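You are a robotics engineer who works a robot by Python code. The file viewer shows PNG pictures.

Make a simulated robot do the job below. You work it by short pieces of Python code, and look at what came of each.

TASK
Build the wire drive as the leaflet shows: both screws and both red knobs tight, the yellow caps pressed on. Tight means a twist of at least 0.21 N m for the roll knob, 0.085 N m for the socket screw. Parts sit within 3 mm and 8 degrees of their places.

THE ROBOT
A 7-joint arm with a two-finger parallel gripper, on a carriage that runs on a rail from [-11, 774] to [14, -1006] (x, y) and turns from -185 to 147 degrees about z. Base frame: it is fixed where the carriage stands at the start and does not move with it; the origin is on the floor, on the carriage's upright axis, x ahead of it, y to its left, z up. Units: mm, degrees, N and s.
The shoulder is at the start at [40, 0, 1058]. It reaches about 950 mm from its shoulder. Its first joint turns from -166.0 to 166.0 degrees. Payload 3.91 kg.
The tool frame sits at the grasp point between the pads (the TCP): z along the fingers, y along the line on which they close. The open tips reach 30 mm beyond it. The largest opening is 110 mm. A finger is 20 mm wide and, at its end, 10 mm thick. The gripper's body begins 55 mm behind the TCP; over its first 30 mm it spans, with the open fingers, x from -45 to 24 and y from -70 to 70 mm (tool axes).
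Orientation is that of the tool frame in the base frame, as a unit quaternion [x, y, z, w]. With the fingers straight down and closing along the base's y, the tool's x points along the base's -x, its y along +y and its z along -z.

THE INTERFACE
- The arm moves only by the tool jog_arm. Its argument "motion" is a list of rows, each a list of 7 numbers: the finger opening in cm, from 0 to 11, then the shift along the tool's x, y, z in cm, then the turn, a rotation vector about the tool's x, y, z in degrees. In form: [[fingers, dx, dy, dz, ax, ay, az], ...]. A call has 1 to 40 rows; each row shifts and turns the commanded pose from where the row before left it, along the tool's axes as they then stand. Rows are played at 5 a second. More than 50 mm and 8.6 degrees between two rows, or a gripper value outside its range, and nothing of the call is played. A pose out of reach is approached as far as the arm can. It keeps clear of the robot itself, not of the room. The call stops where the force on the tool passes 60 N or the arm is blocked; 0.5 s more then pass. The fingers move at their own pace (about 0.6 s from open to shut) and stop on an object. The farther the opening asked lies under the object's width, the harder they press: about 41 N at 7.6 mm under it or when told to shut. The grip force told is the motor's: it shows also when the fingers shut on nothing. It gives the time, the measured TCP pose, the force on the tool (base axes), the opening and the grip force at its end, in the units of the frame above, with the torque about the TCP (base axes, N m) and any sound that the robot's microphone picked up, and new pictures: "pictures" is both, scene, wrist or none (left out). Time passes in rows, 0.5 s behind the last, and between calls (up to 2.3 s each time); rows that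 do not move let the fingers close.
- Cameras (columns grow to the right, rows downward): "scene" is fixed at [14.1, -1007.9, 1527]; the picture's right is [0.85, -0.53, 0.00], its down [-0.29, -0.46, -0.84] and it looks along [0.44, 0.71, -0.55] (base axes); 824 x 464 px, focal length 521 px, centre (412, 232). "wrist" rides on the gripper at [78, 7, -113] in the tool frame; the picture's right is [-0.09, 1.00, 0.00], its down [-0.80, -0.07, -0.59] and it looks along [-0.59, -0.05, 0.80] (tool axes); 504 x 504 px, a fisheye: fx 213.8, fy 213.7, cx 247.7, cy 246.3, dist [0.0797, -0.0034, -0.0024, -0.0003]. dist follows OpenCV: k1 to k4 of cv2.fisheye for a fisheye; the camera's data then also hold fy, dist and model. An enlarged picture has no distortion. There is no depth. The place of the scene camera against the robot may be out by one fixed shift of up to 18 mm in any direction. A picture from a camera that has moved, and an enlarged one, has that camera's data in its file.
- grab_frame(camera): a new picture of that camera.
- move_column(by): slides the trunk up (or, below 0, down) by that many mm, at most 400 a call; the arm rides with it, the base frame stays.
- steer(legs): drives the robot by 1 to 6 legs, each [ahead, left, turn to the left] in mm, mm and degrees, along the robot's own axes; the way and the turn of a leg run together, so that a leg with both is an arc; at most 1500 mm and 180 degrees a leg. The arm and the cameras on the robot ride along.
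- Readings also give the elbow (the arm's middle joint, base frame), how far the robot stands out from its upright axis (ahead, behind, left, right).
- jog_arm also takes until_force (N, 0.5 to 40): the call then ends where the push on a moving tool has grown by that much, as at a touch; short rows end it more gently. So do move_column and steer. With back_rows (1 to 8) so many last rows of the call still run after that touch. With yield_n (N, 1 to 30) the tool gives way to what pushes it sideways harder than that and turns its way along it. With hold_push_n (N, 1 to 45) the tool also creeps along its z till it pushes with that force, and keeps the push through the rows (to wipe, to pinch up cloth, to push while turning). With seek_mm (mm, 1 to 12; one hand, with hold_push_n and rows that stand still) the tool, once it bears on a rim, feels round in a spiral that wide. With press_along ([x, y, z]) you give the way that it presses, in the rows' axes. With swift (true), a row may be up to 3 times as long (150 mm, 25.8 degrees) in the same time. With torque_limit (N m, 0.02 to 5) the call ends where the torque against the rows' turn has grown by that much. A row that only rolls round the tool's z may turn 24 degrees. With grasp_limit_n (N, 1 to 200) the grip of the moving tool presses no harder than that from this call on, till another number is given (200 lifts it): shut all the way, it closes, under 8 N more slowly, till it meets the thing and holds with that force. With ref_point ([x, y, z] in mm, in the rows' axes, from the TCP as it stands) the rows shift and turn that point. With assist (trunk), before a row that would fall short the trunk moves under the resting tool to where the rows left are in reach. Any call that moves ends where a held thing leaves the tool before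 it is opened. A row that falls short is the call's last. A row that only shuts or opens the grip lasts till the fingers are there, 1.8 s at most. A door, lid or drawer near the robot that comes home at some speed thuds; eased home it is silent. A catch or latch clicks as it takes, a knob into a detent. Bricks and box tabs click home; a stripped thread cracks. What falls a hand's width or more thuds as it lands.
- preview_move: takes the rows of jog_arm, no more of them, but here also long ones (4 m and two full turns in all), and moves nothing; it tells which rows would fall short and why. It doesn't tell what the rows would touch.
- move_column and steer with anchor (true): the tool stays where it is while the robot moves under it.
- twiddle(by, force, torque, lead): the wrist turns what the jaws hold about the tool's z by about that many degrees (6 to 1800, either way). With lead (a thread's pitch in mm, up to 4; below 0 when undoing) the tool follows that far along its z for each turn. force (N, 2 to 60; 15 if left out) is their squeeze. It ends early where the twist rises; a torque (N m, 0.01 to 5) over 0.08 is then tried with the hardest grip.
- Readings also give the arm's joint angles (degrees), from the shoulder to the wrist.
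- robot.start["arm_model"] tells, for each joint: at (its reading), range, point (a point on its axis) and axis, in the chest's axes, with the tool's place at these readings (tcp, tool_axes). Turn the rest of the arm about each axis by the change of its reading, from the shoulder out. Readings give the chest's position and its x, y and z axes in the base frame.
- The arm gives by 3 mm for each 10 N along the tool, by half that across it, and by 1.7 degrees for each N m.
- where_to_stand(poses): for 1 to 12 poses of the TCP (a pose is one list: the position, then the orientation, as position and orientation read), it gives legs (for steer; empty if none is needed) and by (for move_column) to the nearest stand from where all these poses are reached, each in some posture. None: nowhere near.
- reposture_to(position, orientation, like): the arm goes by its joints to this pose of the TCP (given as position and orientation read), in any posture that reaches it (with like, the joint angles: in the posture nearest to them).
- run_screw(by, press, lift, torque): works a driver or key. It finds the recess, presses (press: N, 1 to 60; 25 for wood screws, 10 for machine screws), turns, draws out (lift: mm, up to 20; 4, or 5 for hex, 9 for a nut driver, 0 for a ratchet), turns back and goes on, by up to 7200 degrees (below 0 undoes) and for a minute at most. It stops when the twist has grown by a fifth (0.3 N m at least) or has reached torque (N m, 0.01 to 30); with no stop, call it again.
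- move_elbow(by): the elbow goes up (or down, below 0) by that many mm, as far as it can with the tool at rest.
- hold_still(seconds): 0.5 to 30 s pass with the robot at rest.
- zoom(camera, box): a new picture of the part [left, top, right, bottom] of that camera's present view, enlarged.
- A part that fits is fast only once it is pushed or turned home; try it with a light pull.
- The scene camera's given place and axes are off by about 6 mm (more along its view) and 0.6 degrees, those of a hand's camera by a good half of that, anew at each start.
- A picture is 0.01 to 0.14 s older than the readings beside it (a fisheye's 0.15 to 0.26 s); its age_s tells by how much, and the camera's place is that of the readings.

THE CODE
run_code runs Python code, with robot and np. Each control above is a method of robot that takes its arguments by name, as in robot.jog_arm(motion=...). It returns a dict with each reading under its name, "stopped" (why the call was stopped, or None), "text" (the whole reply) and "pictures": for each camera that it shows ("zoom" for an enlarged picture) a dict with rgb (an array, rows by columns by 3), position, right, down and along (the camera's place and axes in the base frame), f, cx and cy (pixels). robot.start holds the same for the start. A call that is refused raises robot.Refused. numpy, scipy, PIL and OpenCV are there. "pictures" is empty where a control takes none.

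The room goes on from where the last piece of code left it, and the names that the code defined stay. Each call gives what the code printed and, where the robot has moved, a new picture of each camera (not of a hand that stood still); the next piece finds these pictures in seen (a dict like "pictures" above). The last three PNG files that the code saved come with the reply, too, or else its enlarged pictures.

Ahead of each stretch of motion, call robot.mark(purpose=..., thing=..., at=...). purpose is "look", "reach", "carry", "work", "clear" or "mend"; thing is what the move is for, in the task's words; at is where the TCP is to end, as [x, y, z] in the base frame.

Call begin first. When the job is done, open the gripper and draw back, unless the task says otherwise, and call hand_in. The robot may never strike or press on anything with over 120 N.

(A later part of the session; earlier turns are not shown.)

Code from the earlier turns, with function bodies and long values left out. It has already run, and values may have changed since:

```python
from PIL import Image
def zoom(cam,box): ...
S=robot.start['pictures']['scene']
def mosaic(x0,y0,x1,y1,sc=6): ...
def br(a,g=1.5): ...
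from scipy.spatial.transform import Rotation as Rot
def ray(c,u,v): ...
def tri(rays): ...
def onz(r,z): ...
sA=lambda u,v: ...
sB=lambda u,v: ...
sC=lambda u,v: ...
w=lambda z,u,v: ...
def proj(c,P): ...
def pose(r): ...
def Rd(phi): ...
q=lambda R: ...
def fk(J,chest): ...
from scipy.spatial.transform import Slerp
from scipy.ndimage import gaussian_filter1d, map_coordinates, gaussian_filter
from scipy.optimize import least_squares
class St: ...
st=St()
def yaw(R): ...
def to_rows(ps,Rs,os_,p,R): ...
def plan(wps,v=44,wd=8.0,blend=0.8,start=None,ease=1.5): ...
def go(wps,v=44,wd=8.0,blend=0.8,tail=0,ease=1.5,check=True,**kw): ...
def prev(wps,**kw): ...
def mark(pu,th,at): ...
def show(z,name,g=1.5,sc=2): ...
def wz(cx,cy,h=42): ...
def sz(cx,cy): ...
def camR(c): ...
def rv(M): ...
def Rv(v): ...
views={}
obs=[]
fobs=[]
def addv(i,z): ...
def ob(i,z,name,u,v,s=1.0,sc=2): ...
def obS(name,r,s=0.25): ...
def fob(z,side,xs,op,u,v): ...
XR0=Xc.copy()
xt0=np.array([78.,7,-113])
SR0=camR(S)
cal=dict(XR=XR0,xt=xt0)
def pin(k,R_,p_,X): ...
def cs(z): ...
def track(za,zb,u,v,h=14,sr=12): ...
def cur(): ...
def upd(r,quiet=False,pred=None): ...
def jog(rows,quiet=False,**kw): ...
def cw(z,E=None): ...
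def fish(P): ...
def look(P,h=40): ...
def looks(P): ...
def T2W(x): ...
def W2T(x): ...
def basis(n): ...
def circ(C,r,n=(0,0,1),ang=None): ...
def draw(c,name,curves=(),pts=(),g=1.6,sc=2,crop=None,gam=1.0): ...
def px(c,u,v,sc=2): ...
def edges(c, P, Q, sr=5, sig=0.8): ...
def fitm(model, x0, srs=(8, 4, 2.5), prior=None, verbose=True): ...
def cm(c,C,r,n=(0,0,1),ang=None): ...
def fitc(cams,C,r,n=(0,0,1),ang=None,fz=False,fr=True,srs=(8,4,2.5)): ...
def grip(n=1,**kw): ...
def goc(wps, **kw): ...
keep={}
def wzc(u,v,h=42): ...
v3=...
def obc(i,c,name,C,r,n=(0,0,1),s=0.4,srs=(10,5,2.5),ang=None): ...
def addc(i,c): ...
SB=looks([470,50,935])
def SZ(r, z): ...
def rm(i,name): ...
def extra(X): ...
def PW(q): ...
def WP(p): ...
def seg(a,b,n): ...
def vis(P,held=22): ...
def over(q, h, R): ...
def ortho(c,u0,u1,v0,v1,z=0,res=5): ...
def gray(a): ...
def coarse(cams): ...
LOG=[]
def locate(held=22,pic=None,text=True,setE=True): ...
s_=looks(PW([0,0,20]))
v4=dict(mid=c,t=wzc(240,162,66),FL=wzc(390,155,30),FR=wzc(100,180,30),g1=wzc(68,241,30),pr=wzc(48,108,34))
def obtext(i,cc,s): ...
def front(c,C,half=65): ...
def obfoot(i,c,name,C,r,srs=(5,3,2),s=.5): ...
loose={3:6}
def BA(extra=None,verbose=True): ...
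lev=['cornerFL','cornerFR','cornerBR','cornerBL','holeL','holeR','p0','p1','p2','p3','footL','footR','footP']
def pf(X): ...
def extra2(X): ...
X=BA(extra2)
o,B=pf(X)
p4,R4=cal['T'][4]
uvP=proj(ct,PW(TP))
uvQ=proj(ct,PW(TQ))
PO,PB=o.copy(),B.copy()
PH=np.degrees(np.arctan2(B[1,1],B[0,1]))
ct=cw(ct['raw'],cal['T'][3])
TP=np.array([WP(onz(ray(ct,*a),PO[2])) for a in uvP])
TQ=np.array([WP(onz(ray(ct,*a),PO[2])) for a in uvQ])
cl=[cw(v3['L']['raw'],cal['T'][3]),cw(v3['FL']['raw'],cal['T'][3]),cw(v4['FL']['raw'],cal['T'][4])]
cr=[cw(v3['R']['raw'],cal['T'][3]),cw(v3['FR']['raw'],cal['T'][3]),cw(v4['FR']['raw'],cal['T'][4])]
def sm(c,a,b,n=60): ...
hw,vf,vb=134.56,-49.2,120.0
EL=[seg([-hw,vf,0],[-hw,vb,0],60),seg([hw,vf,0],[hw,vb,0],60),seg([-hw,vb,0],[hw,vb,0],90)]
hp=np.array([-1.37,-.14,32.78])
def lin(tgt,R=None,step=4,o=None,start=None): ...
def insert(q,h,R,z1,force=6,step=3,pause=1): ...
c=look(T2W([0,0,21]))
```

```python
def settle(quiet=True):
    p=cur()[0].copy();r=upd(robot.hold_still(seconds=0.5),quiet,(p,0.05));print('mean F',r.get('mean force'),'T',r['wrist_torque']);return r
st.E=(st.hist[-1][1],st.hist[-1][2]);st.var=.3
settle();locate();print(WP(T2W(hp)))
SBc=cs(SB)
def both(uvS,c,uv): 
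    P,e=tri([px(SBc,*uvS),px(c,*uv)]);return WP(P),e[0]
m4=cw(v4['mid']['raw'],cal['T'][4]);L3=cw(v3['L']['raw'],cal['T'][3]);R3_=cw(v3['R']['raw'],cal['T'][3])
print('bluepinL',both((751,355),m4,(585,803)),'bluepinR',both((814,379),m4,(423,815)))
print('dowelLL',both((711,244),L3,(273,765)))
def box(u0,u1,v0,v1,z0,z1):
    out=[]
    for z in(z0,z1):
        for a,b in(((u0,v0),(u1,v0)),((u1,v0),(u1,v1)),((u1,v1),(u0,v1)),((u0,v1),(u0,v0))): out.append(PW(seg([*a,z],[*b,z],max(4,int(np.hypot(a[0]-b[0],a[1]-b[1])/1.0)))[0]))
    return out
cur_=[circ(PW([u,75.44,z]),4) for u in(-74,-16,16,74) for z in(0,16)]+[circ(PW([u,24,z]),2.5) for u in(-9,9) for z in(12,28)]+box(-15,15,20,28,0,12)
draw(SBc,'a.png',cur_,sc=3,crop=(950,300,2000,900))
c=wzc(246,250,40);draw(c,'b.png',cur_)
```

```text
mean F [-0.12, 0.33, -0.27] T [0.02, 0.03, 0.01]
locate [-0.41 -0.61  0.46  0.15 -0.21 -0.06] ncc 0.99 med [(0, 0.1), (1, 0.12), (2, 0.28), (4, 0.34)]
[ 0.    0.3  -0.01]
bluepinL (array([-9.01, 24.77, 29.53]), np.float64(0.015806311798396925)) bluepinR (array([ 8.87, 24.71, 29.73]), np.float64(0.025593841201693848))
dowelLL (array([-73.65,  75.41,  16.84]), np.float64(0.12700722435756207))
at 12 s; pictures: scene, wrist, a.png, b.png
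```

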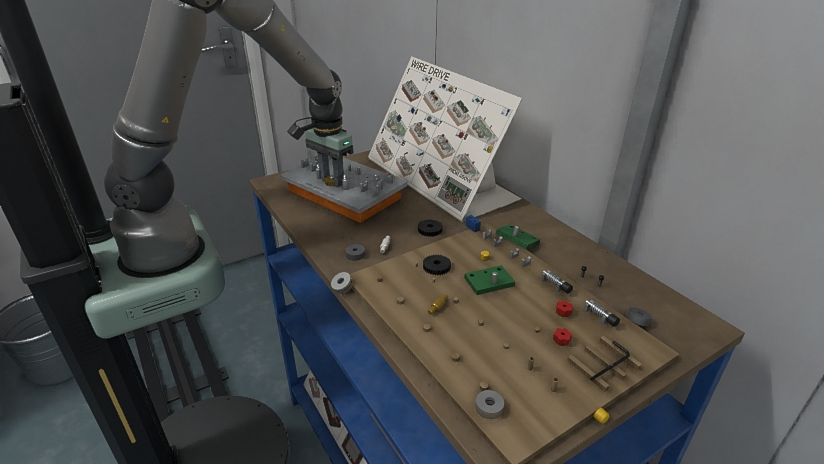

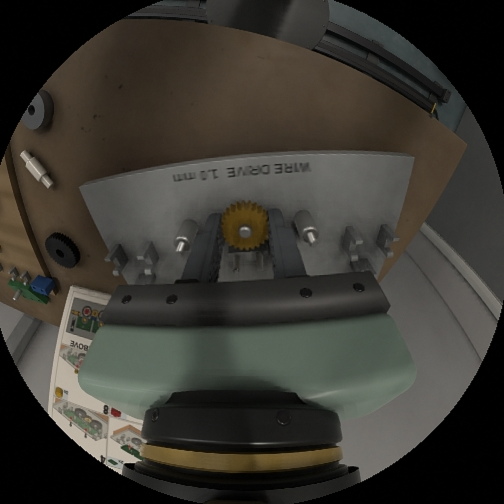

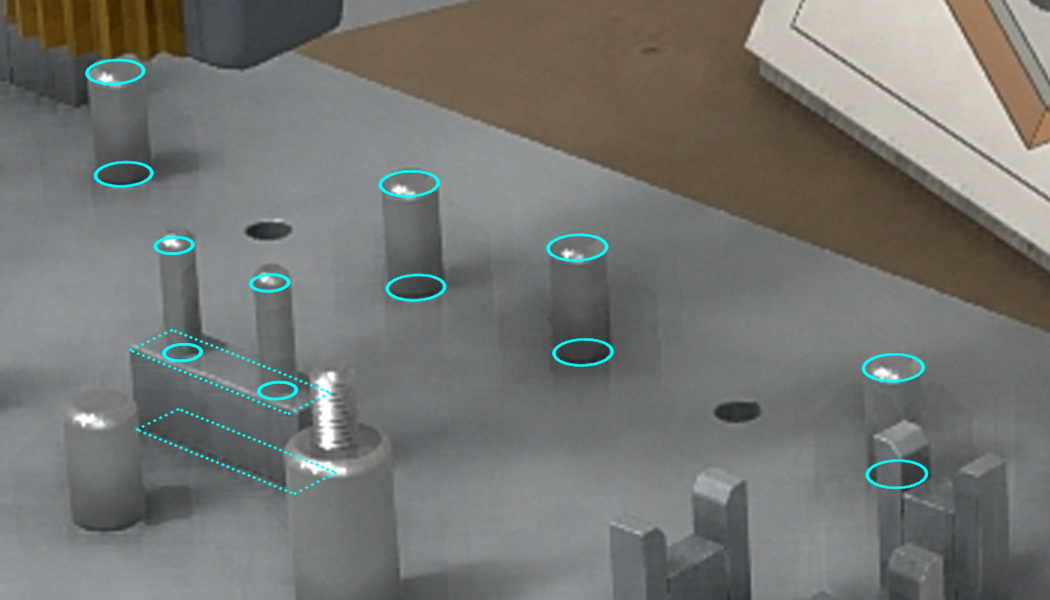

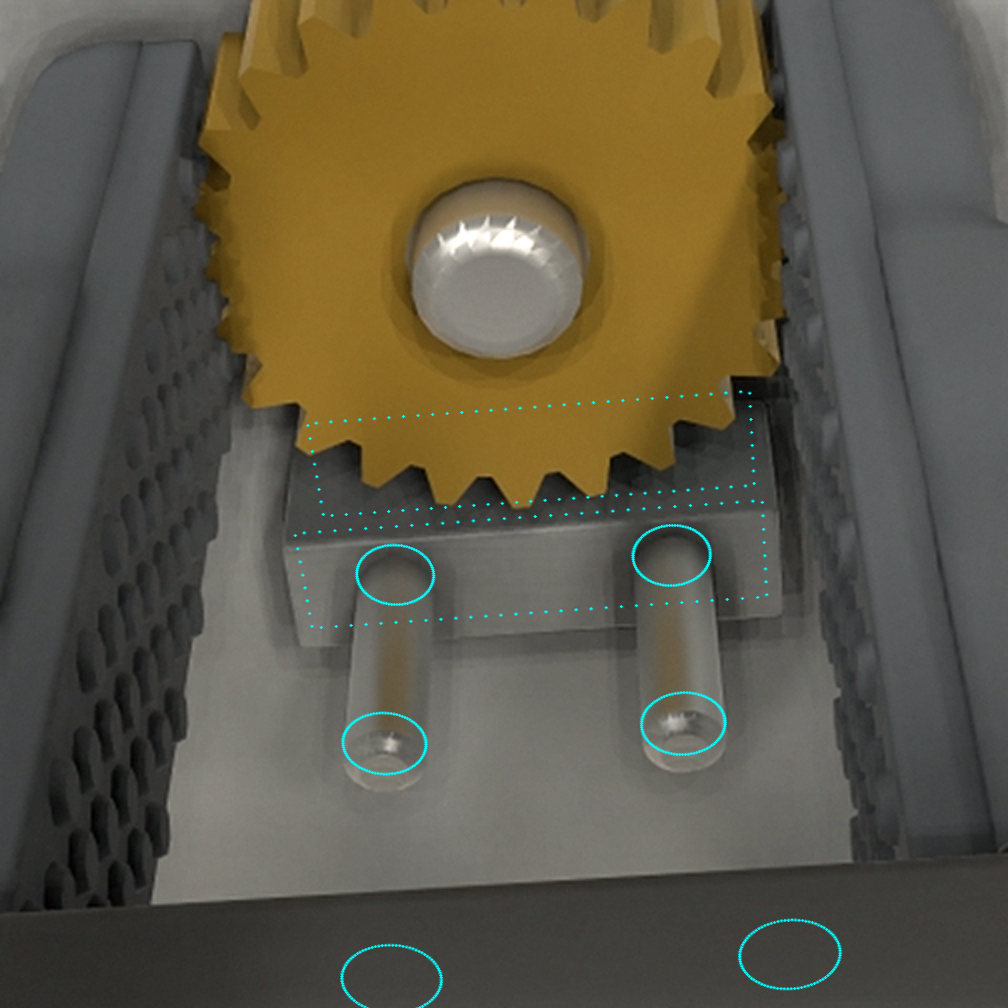

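```python
zb=X['pinion'][2]-12;print('zb',zb,X['gear2'],X['proll1'])
SG1=looks([571,-188,891]);SG2=looks(X['gear2'])
cg1=look([571,-188,891],30)
g1,r_=fitc([SG1],SZ(sB(660,124),890.5),7.3,srs=(4,2))
ctab=[(z_,onz(ray(SG1,*proj(SG1,g1)[0]),z_)) for z_ in(889,890,891,892)];print(ctab)
draw(cg1,'a.png',[circ(ctab[1][1],7.3),circ(ctab[1][1],27.75),circ(ctab[1][1]-[0,0,12],27.75)],g=2.5,gam=.6)
draw(SG1,'b.png',[circ(ctab[1][1],27.75),circ(ctab[1][1]-[0,0,12],27.75)],crop=(500,250,1150,700),g=2,gam=.7)
Sc=cs(S);lc=[ray(Sc,360+u/6,50+v/6) for u,v in((49,645),(612,1030),(973,290),(308,38))]
def f(t):
    P=[r[0]+r[1]*a for r,a in zip(lc,t)];return np.r_[P[1]-P[0]-P[2]+P[3],(P[1]-P[0])@(P[3]-P[0])/300,P[0][2]-881,P[1][2]-881]
t=least_squares(f,[1400,1200,1100,1400]);LF=np.array([r[0]+r[1]*a for r,a in zip(lc,t.x)]);print(LF,t.fun)
for n,a,cc,b in(('guideL outer front-top',(324,262),L3,(790,289)),('guideL inner',(434,306),L3,(481,314)),('guideR inner',(1041,546),R3_,(633,441)),('guideR outer',(1171,596),R3_,(353,463))): print(n,both(a,cc,b))
```

```text
zb 890.2313111758435 [ 498.37 -323.13  902.23] [ 385.1  -186.83  891.75]
fit [ 571.46 -187.09  890.5     7.28] med res 0.03 out 0.00
[(889, array([ 572.8 , -185.11,  889.  ])), (890, array([ 571.9 , -186.43,  890.  ])), (891, array([ 571.01, -187.75,  891.  ])), (892, array([ 570.12, -189.06,  892.  ]))]
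[[ 628.22  222.86  880.82]
 [ 652.31 -197.98  881.18]
 [ 800.29 -189.19 1143.63]
 [ 776.12  231.56 1142.92]] [-0.08 -0.08 -0.36 -0.02 -0.18  0.18]
guideL outer front-top (array([-122.58,   10.88,   21.58]), np.float64(0.0872067711778545))
guideL inner (array([-88.74,  10.83,  21.56]), np.float64(0.1499842964604455))
guideR inner (array([82.82, 11.1 , 21.86]), np.float64(0.2213369402268493))
guideR outer (array([116.91,  10.71,  22.48]), np.float64(0.28976369902906035))
at 12 s; pictures: a.png, b.png
```

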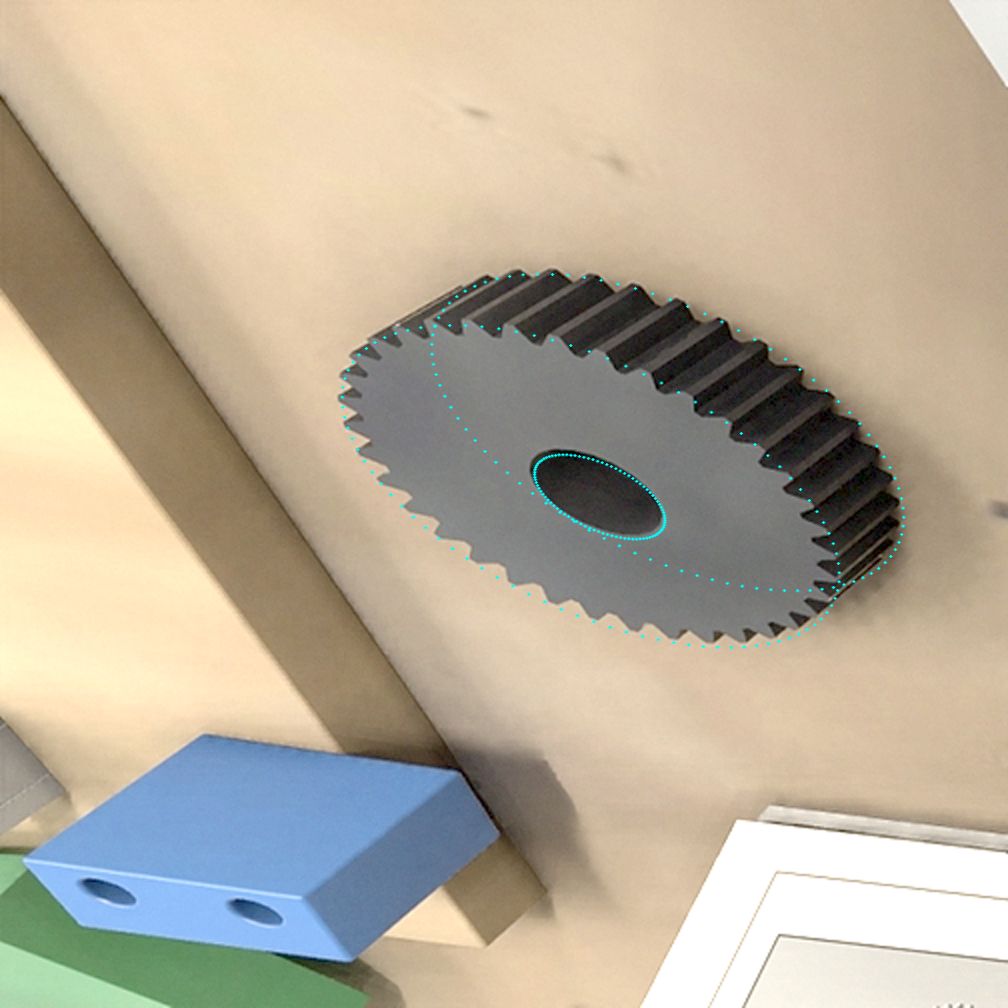

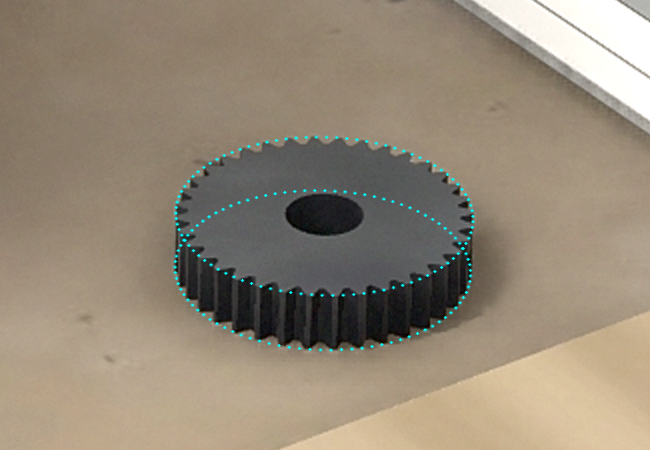

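```python
zt=878.25
import re
src_ok=True
def release_go(o,wps,v=44,shut=False,**kw):
    st.open=o;rows,o2=plan(wps,v=v,blend=kw.pop('blend',.8));rows=[[o/10,0,0,0,0,0,0]]+rows
    if shut: rows+=[[o2/10,0,0,0,0,0,0],[0]*7,[0]*7]
    assert len(rows)<=40,len(rows)
    return jog(rows,**kw)
def up(dz,o=None): p,R=cur();return (p+[0,0,dz],R,o)
G1=np.array([571.6,-186.8,zt+32.5])
p,R=cur()
mark('clear','brass pinion',p+[0,0,55])
r=jog([[4.4,0,0,0,0,0,0]],quiet=True)
mark('reach','black gear',G1)
go([(p+[0,0,62],R,44),([545,-135,1005],Rd(-12),68),(G1+[0,0,45],Rd(-20),68),(G1+[0,0,18],Rd(-20),68)],v=40)
settle()
c=look(G1-[0,0,20.5],44);C,r_=fitc([c,SG1],[571.6,-186.8,890.3],7.3,fz=True);draw(c,'a.png',[circ(C,r_),circ(C,27.75)],g=2.5,gam=.7)
```

```text
t 15.7 p [ 570.   -185.07  928.29] (meas-pred [-1.6   1.73 -0.46]) yaw -20.03 z-axis [0.001, 0.001, -1.0] F [0.2, -0.4, 0.1] T [-0.01, 0.03, -0.01] open 68.1 grip 0.0 stopped None
    joint angles: [40.2, 41.4, 30.3, 92.3, -24.6, 53.1, 18.8] | joints allow a turn about the tool's z of: [210.0, -220.0]
mean F [0.25, 0.48, 0.02] T [-0.04, 0.0, 0.01]
fit [ 570.86 -186.7   890.3     7.38] med res 0.28 out 0.22
at 16 s; pictures: scene, wrist, a.png
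```

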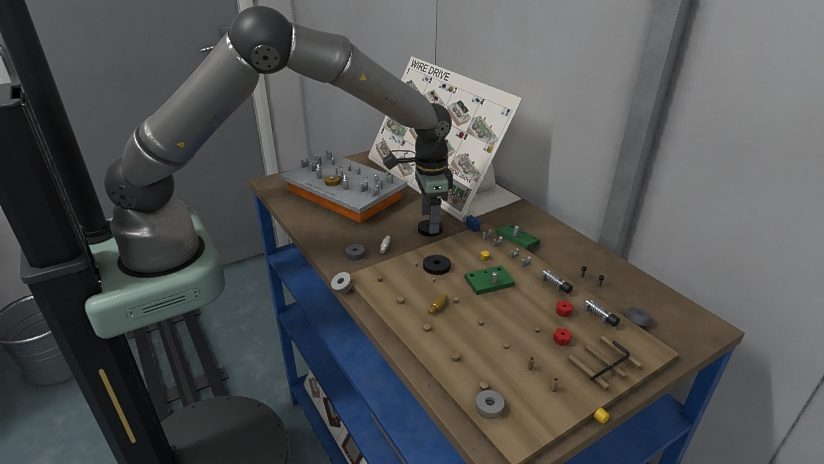

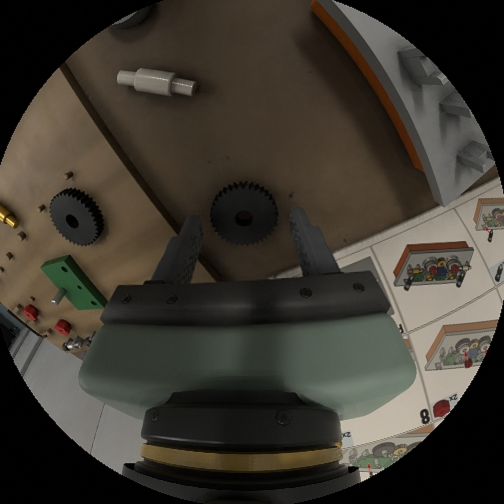

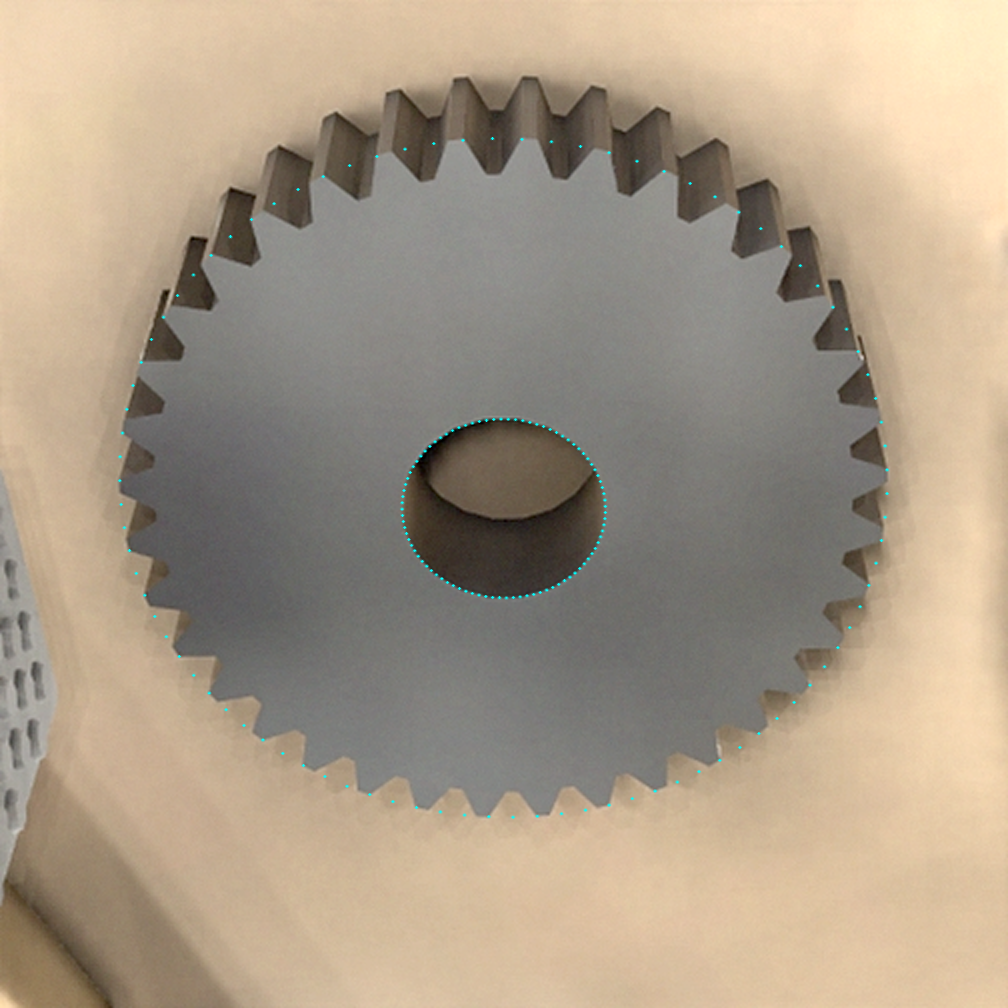

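```python
def teeth(c,C,r,N=None,a0=None,half=75):
    d=c['position']-C;a0=np.degrees(np.arctan2(d[1],d[0])) if a0 is None else a0
    ang=a0+np.arange(-half,half,.25);uv=proj(c,circ(C,r,ang=ang));g=map_coordinates(gray(c['rgb']),[uv[:,1],uv[:,0]],order=1)
    g=(g-gaussian_filter1d(g,40))*np.hanning(len(g))
    Ns=range(20,45) if N is None else [N];F={n:(g*np.exp(-1j*n*np.radians(ang))).sum() for n in Ns};n=max(F,key=lambda k:abs(F[k]))
    return n,(-np.degrees(np.angle(F[n]))/n)%(360/n),abs(F[n])   # world angle of the bright phase
print(teeth(c,C,26.6),teeth(c,C,26.6,a0=-20))
keep['g1']=c;keep['white']=look([452,-190,886],45);keep['gear2']=look(X['gear2'],40);keep['green2']=look([552,-435,905],45)
tg=np.array([C[0],C[1],zt+32.5])
mark('reach','black gear',tg)
goc([(tg,Rd(-20),66)])
c=look(T2W([0,0,20.5]),50);Cn,r_=fitc([c],C,7.38);print(W2T(Cn),teeth(c,Cn,26.6,half=45));draw(c,'a.png',[circ(Cn,r_)],g=2.5,gam=.7,sc=1.5)
```

```text
(36, np.float64(1.0455942605470407), np.float64(2839.624623966271)) (36, np.float64(6.004959886594327), np.float64(1102.882174347561))
t 17.7 p [ 571.34 -187.24  910.59] (meas-pred [ 1.25 -1.42 -0.41]) yaw -20.08 z-axis [0.0, -0.002, -1.0] F [0.0, 0.5, 0.3] T [-0.03, 0.06, 0.02] open 50.8 grip 40.9 stopped None
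    mean force: [0.05, 0.19, -0.07] | joint angles: [39.7, 43.0, 29.3, 92.3, -25.3, 51.5, 19.1] | joints allow a turn about the tool's z of: [210.0, -220.0]
fit [ 569.97 -186.95  890.3     7.36] med res 0.12 out 0.00
[ 1.4  -0.16 20.29] (36, np.float64(0.6914086468480002), np.float64(1764.5700507768622))
at 18 s; pictures: scene, wrist, a.png
```

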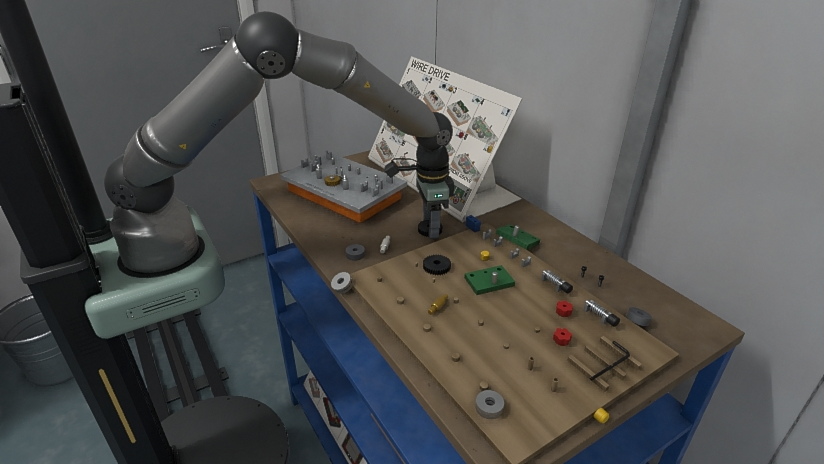

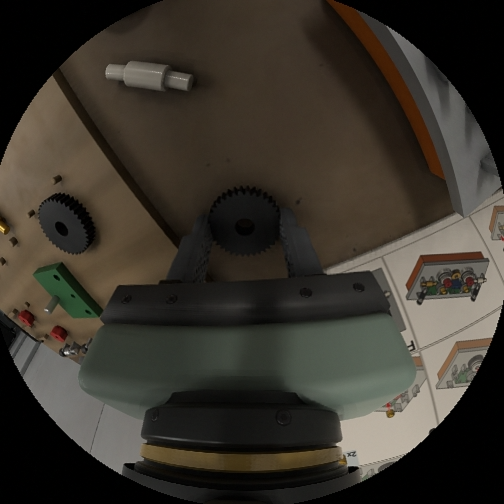

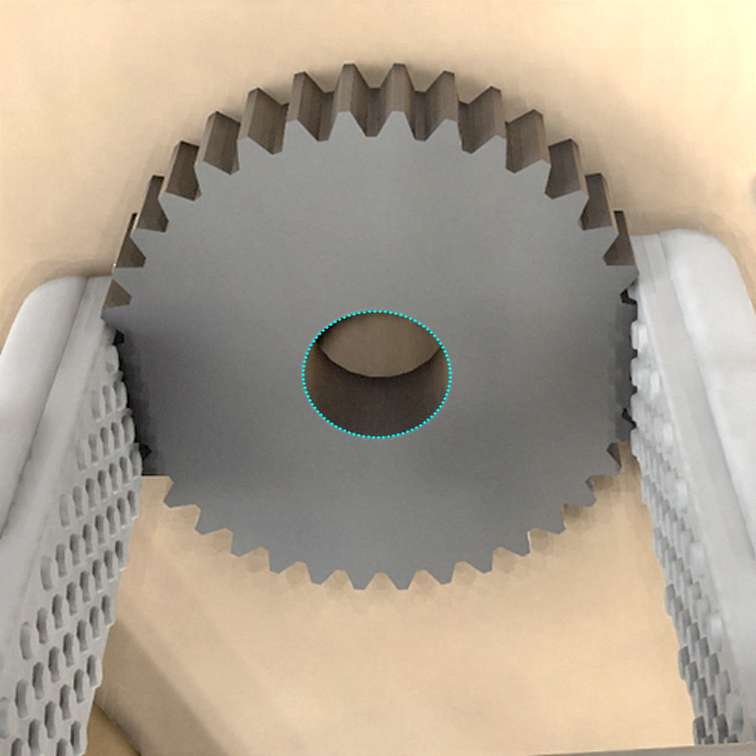

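```python
st.cmd=(cur()[0].copy(),cur()[1].copy())
def jog(rows,quiet=False,**kw):
    p,R=cur();p=p.copy();L_=0;pc,Rc=st.cmd;pc=pc.copy()
    for r_ in rows:
        d=10*np.array(r_[1:4]);L_+=np.linalg.norm(d)+2*np.linalg.norm(r_[4:7]);p=p+R@d;R=R@Rv(r_[4:7]);pc=pc+Rc@d;Rc=Rc@Rv(r_[4:7])
    r=robot.jog_arm(motion=[[float(a) for a in r_] for r_ in rows],**kw);st.open=rows[-1][0]*10
    ok=r['stopped'] is None and not any(k in kw for k in('hold_push_n','yield_n','ref_point'))
    upd(r,quiet,(p,0.3+(0.003*L_)**2) if ok else None)
    st.cmd=(pc,Rc) if ok else (cur()[0].copy(),cur()[1].copy())
    if not quiet: print('    err',st.hist[-1][1]-st.cmd[0],rv(cur()[1]@st.cmd[1].T))
    return r
def settle(quiet=True):
    p=cur()[0].copy();r=upd(robot.hold_still(seconds=0.5),quiet,(p,0.3));print('mean F',r.get('mean force'),'T',r['wrist_torque'],'err',st.hist[-1][1]-st.cmd[0],rv(cur()[1]@st.cmd[1].T));return r
import types
def locate(held=22,pic=None,text=True,setE=True,rp=.012):
    cams=[]
    groups=[(TP[TP[:,0]<0],TQ[TP[:,0]<0]),(TP[TP[:,0]>=0],TQ[TP[:,0]>=0])] if text else []
    for P,Q in EL:
        h=len(P)//2;groups+=[(P[:h],Q[:h]),(P[h:],Q[h:])]
    for gi,(P,Q) in enumerate(groups):
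        Pw,Qw=PW(P),PW(Q);m=vis(Pw,held)
        F=np.array([fish(a) for a in Pw]);m&=np.hypot(F[:,0]-248,F[:,1]-246)<205
        if m.sum()<8: continue
        F=F[m];ce=(F.min(0)+F.max(0))/2;h=max(36,(F.max(0)-F.min(0)).max()/2+10)
        try: c=wzc(ce[0],ce[1],h)
        except robot.Refused: continue
        edges(c,Pw[:2],Qw[:2]);cams.append((c,Pw[m],Qw[m],text and gi<2,gi))
    p,R=cur()
    def mod(x):
        E=(p+x[:3],Rv(x[3:])@R);out=[]
        for c,P,Q,tx,gi in cams:
            d=cw(c['raw'],E);d['sm']=c['sm'];out.append((d,P,Q))
        return out
    x=np.zeros(6);sc=0
    if any(c[3] for c in cams): x[:3],sc=coarse([c[0] for c in cams if c[3]])
    pri=np.array([.5,.5,.25,rp,rp,rp])
    for sr in (3,3,2,2):
        Es=[edges(d,P,Q,sr if c[3] else sr*3) for (d,P,Q),c in zip(mod(x),cams)]
        def f(x):
            r=np.concatenate([((proj(d,P)-e[0])*e[1]).sum(1)*(e[2]>.15*np.percentile(e[2],75)) for (d,P,Q),e in zip(mod(x),Es)])
            return np.r_[np.sign(r)*.7*np.sqrt(np.log1p((r/.7)**2)),x/pri*[.3,.3,1,1,1,1]]
        s=least_squares(f,x);x=s.x
    print('locate',x,'ncc %.2f'%sc,'med',[(c[4],round(float(np.median(np.abs(((proj(d,P)-e[0])*e[1]).sum(1)))),2)) for (d,P,Q),e,c in zip(mod(x),Es,cams)])
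    if pic: Image.fromarray(np.hstack([draw(d,None,[P],sc=1) for d,P,Q in mod(x)][:3])).save(pic)
    E=(p+x[:3],Rv(x[3:])@R);LOG.append((st.hist[-1],E,cams))
    if setE: st.E=E;st.var=.03
    return x
hg=W2T(Cn)+[0,0,12]
Rg=Rd(-45.6);qL=[-44.92,0];qR=[44.92,0]
mark('carry','black gear',over(qL+[0],hg,Rg))
p,R=cur();h1=over(qL+[39],hg,Rg)
go([(p+[-5,5,95],R,0),([470,-20,1022],Rd(-38),0),(h1+[0,0,20],Rg,0),(h1,Rg,0)],ease=2)
settle();locate(held=30,pic='a.png');print(WP(T2W(hg)))
c=look(PW([-20,0,12]),50);print(teeth(c,PW([0,0,12]),17.6,24,half=60),teeth(c,T2W(hg-[0,0,12]),26.6,36,half=45))
draw(c,'b.png',[circ(PW([0,0,12]),18.75),circ(T2W(hg-[0,0,12]),7.37)],g=2,gam=.8)
```

```text
t 20.5 p [428.17  87.1  999.51] (meas-pred [ 0.83 -0.23  0.59]) yaw -45.84 z-axis [-0.001, 0.0, -1.0] F [-0.7, 0.3, -2.3] T [-0.01, -0.04, -0.02] open 50.7 grip 40.7 stopped None
    joint angles: [21.9, 13.8, 38.5, 122.2, -11.4, 47.6, 69.3] | joints allow a turn about the tool's z of: [110.0, -290.0]
    err [ 0.83 -0.23  0.59] [ 0.    0.06 -0.24]
mean F [0.29, -0.14, -1.41] T [-0.01, 0.02, 0.01] err [ 1.01 -0.36  0.79] [ 0.    0.05 -0.21]
locate [ 0.24  0.41 -0.68  0.   -0.01 -0.02] ncc 0.99 med [(0, 0.11), (2, 0.34), (3, 0.21), (6, 1.4)]
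[-44.63   1.1   39.02]
(24, np.float64(4.5954566158925685), np.float64(135.2014614587748)) (36, np.float64(5.006741370099595), np.float64(915.4851785712034))
at 21 s; pictures: scene, wrist, a.png, b.png
```

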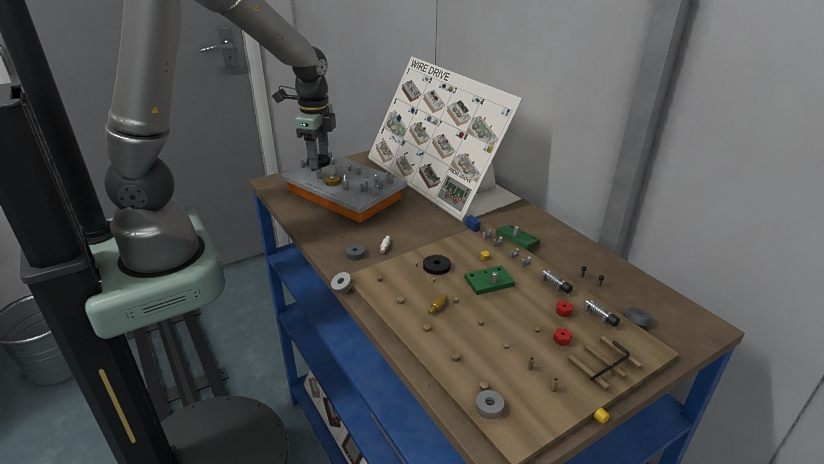

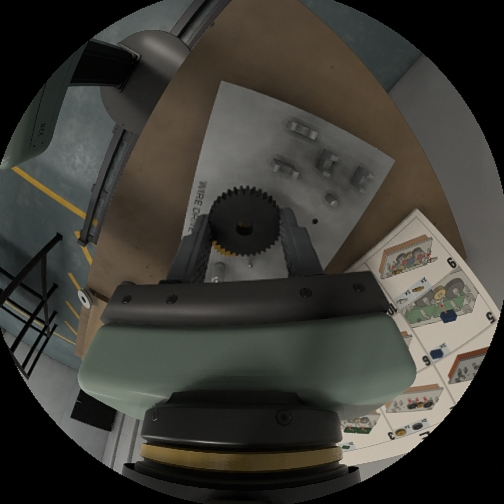

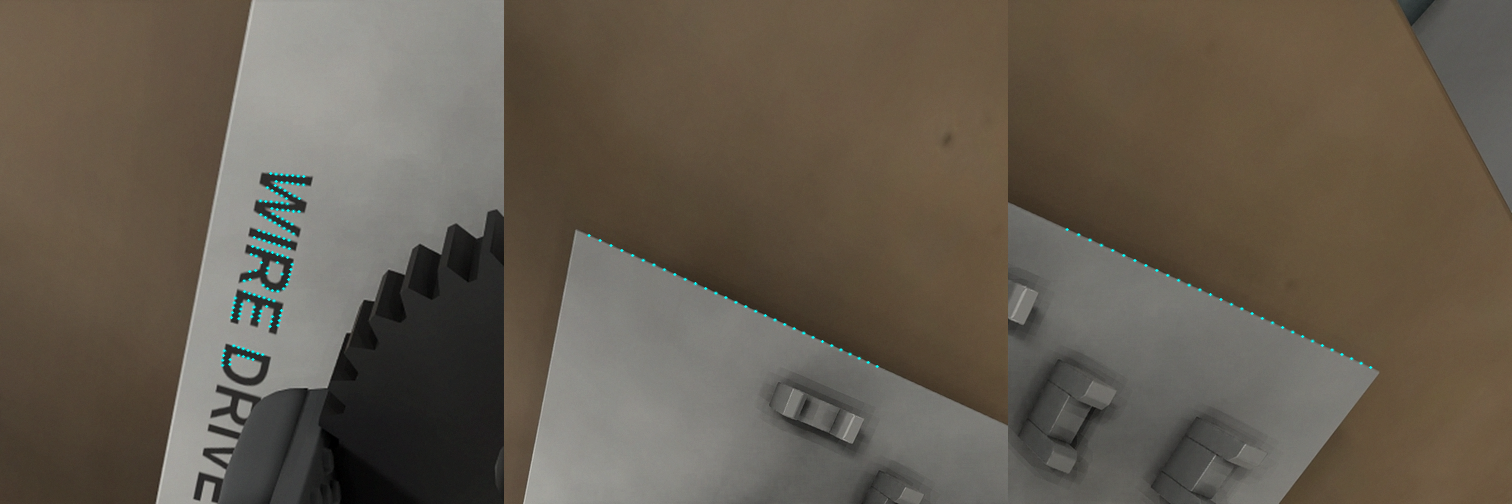

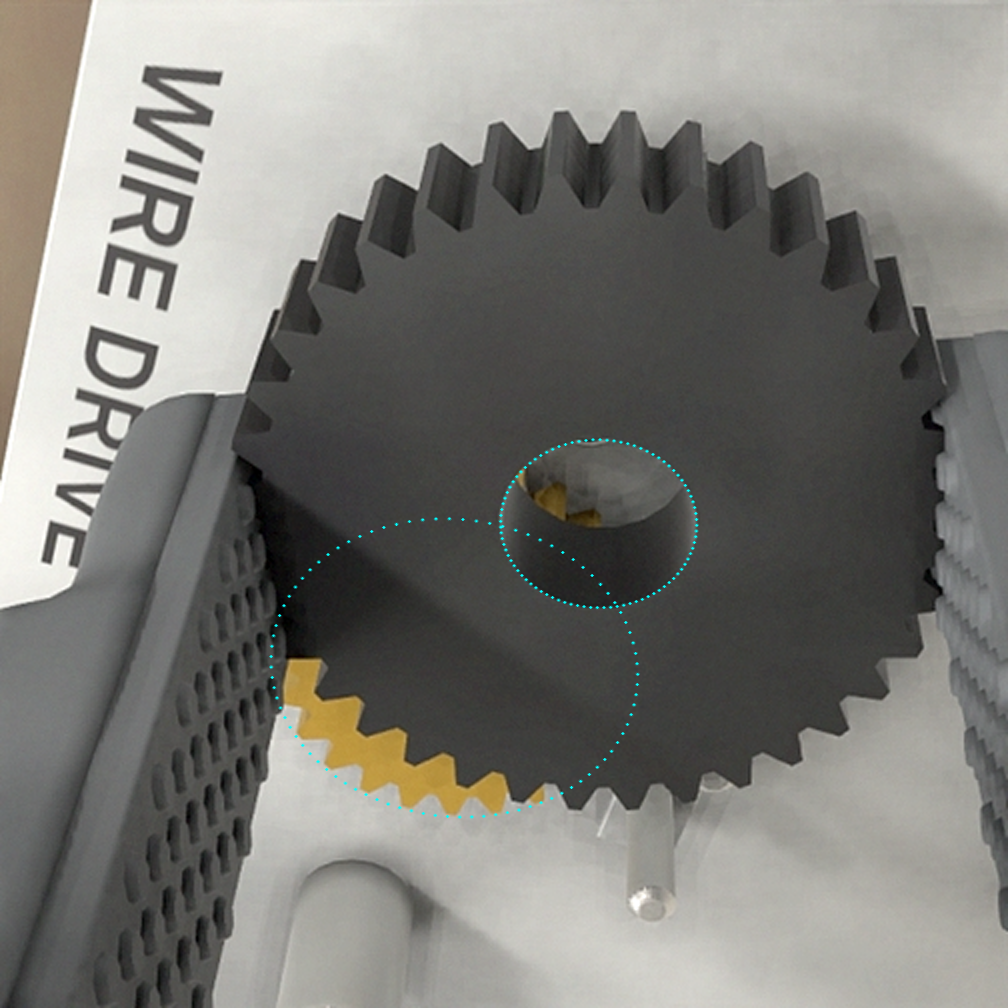

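```python
an=[np.degrees(np.arctan2(*(onz(px(c,*a),PO[2]+12)-PO)[1::-1]))%15 for a in((455,815),(411,809),(367,791),(498,812))];print(an)
dp=np.mean(an)-(PH+90)%15;print(dp)
cc=look(T2W([0,0,20]),40);Cn,r_=fitc([cc],T2W(hg-[0,0,12]),7.37);print(W2T(Cn))
want=(PH-90+5-dp*24/36)%10;d=((want-5.0+5)%10)-5;Rg=Rd(yaw(cur()[1])+d);print(d)
insert(qL,hg,Rg,-0.5,force=7,step=4)
settle();locate(held=30);print(WP(T2W(hg)))
c=look(PW([-30,0,12]),50);draw(c,'b.png',[circ(T2W(hg-[0,0,12]),7.37)],g=2,gam=.8)
```

```text
[np.float64(6.642555482902004), np.float64(6.876928903104499), np.float64(5.726936226978921), np.float64(6.139374367873636)]
1.166502527597551
fit [427.54  88.26 978.72   7.4 ] med res 0.16 out 0.02
[ 1.33 -0.14 20.29]
-0.5977221341144912
t 23.8 p [427.28  87.02 960.49] (meas-pred [-0.23 -0.47  1.8 ]) yaw -46.18 z-axis [-0.003, -0.0, -1.0] F [-3.4, 1.0, 0.1] T [0.0, 0.1, 0.01] open 50.7 grip 40.9 stopped None
    joint angles: [19.0, 18.1, 35.9, 124.4, -15.7, 42.0, 73.5] | joints allow a turn about the tool's z of: [110.0, -290.0]
    err [ 0.89 -0.36  1.82] [-0.    0.2   0.02]
held at [-44.74  -0.3    0.5 ]
mean F [-3.0, 1.53, 0.18] T [-0.05, 0.05, 0.03] err [ 0.9  -0.36  1.82] [-0.    0.19  0.02]
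locate [ 1.02  0.65 -0.5   0.   -0.01 -0.02] ncc 0.92 med [(0, 0.69), (2, 0.14), (3, 0.41), (6, 0.24)]
[-44.9    0.78   0.5 ]
at 24 s; pictures: scene, wrist, b.png
```

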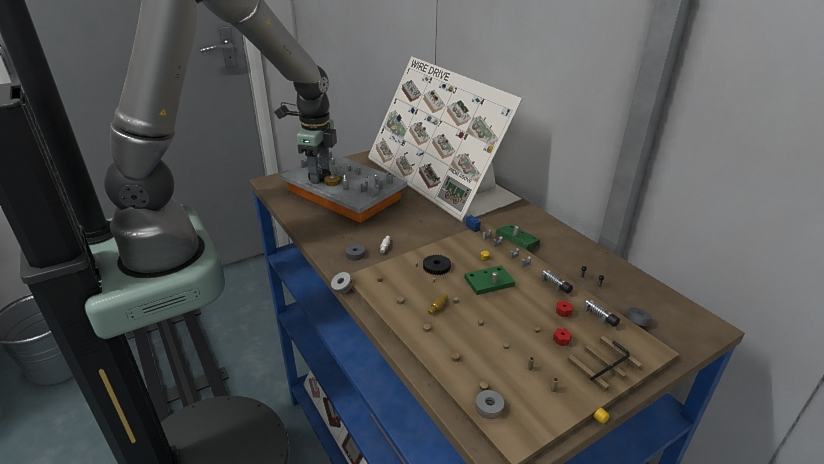

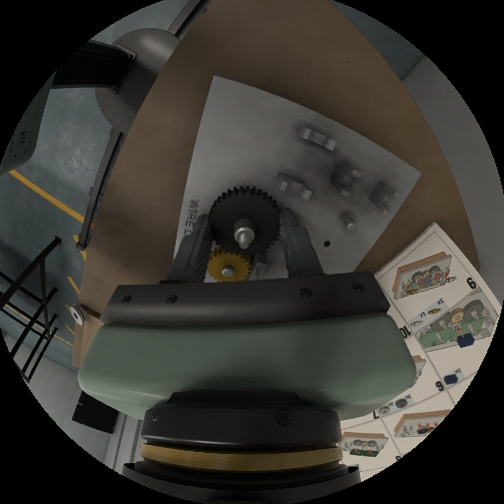

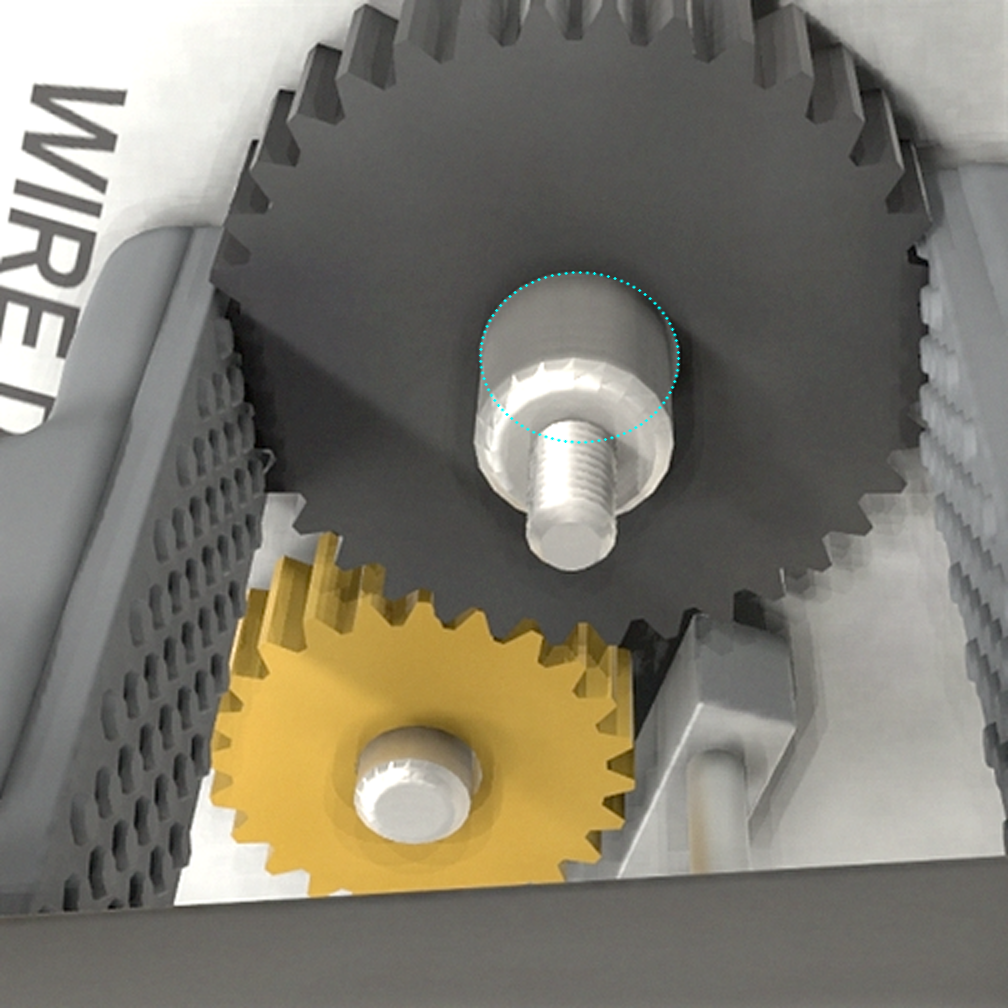

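```python
def release(name,o,dz=55):
    mark('clear',name,cur()[0]+[0,0,dz]);return jog([[o/10,0,0,0,0,0,0]],quiet=True)
release('black gear',62)
G2=np.array([X['gear2'][0],X['gear2'][1],zb+32.5]);p,R=cur()
mark('reach','black gear',G2)
rows,o=plan([(p+[0,0,62],R,62),([485,-250,1015],Rd(0),68),(G2+[0,0,45],Rd(5),68),(G2+[0,0,20],Rd(5),68)],v=42,ease=2)
rows+=lin(G2,Rd(5),7,o=68,start=(G2+[0,0,20],Rd(5)))
jog(rows);settle()
c=look([*G2[:2],zb+12],48);C,r_=fitc([c],X['gear2'],7.37);print(W2T(C));draw(c,'a.png',[circ(C,r_)],g=2.5,gam=.7,sc=1.5)
```

```text
t 29.6 p [ 497.69 -323.7   922.57] (meas-pred [-0.73 -0.61 -0.17]) yaw 4.70 z-axis [-0.002, 0.003, -1.0] F [-0.9, -0.3, 2.2] T [-0.07, 0.0, -0.04] open 67.6 grip 0.0 stopped None
    joint angles: [55.5, 41.6, 29.2, 92.5, -24.0, 52.5, -22.3] | joints allow a turn about the tool's z of: [250.0, -170.0]
    err [ 0.63 -0.59  1.14] [ 0.17  0.24 -0.29]
mean F [0.0, 0.08, 0.87] T [-0.03, -0.01, 0.03] err [ 0.64 -0.65  1.18] [ 0.09  0.18 -0.34]
fit [ 498.   -323.38  902.23    7.4 ] med res 0.11 out 0.00
[-0.39  0.32 20.36]
at 30 s; pictures: scene, wrist, a.png
```

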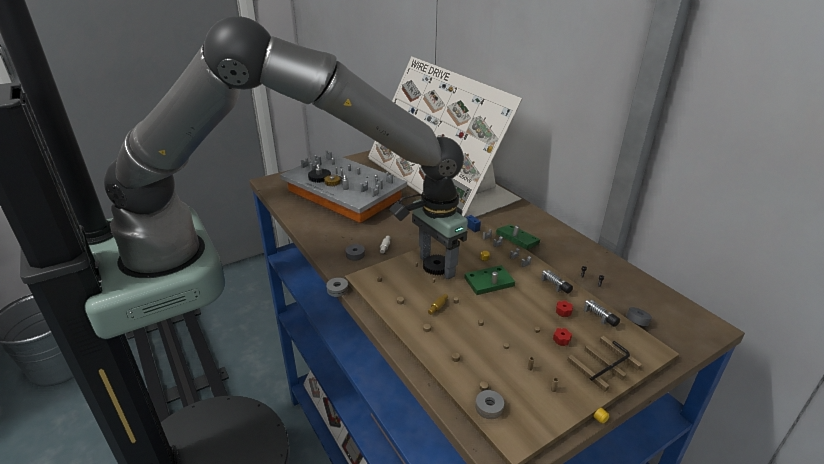

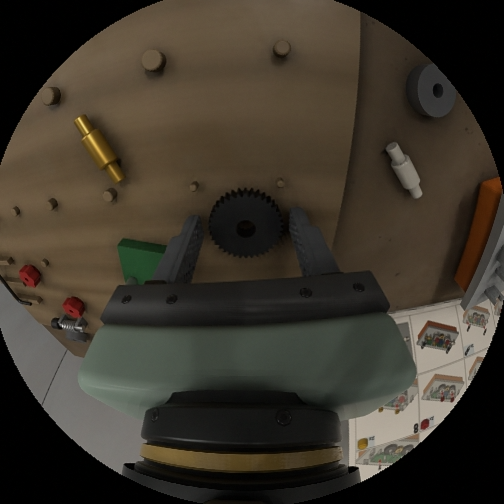

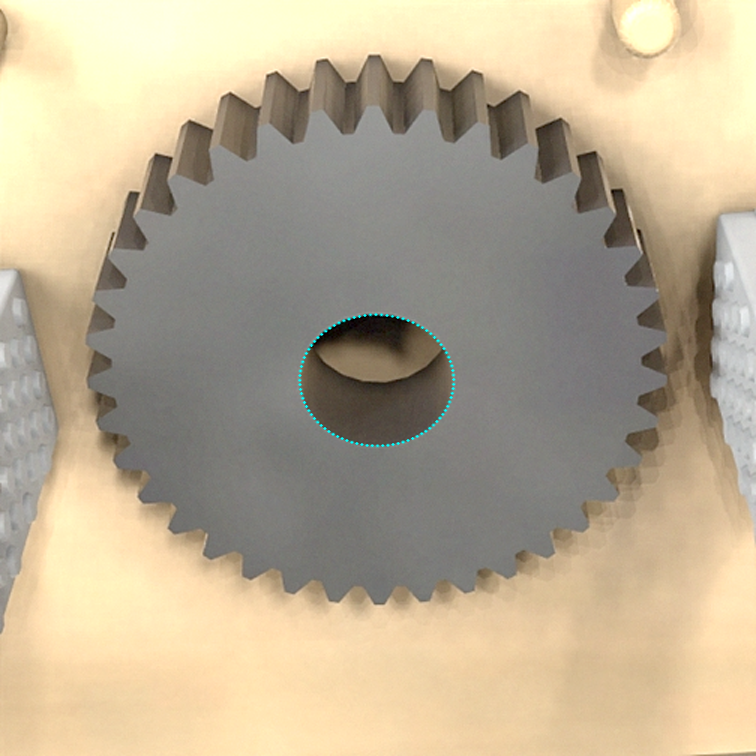

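```python
s1=looks([300,-278,890]);draw(s1,'a.png',crop=(400,150,1250,800))
s2=looks([700,-330,900]);draw(s2,'b.png',crop=(400,150,1250,800))
s3=looks([725,-580,900]);draw(s3,'c.png',crop=(200,100,1450,850))
```

```text
at 30 s; pictures: a.png, b.png, c.png
```

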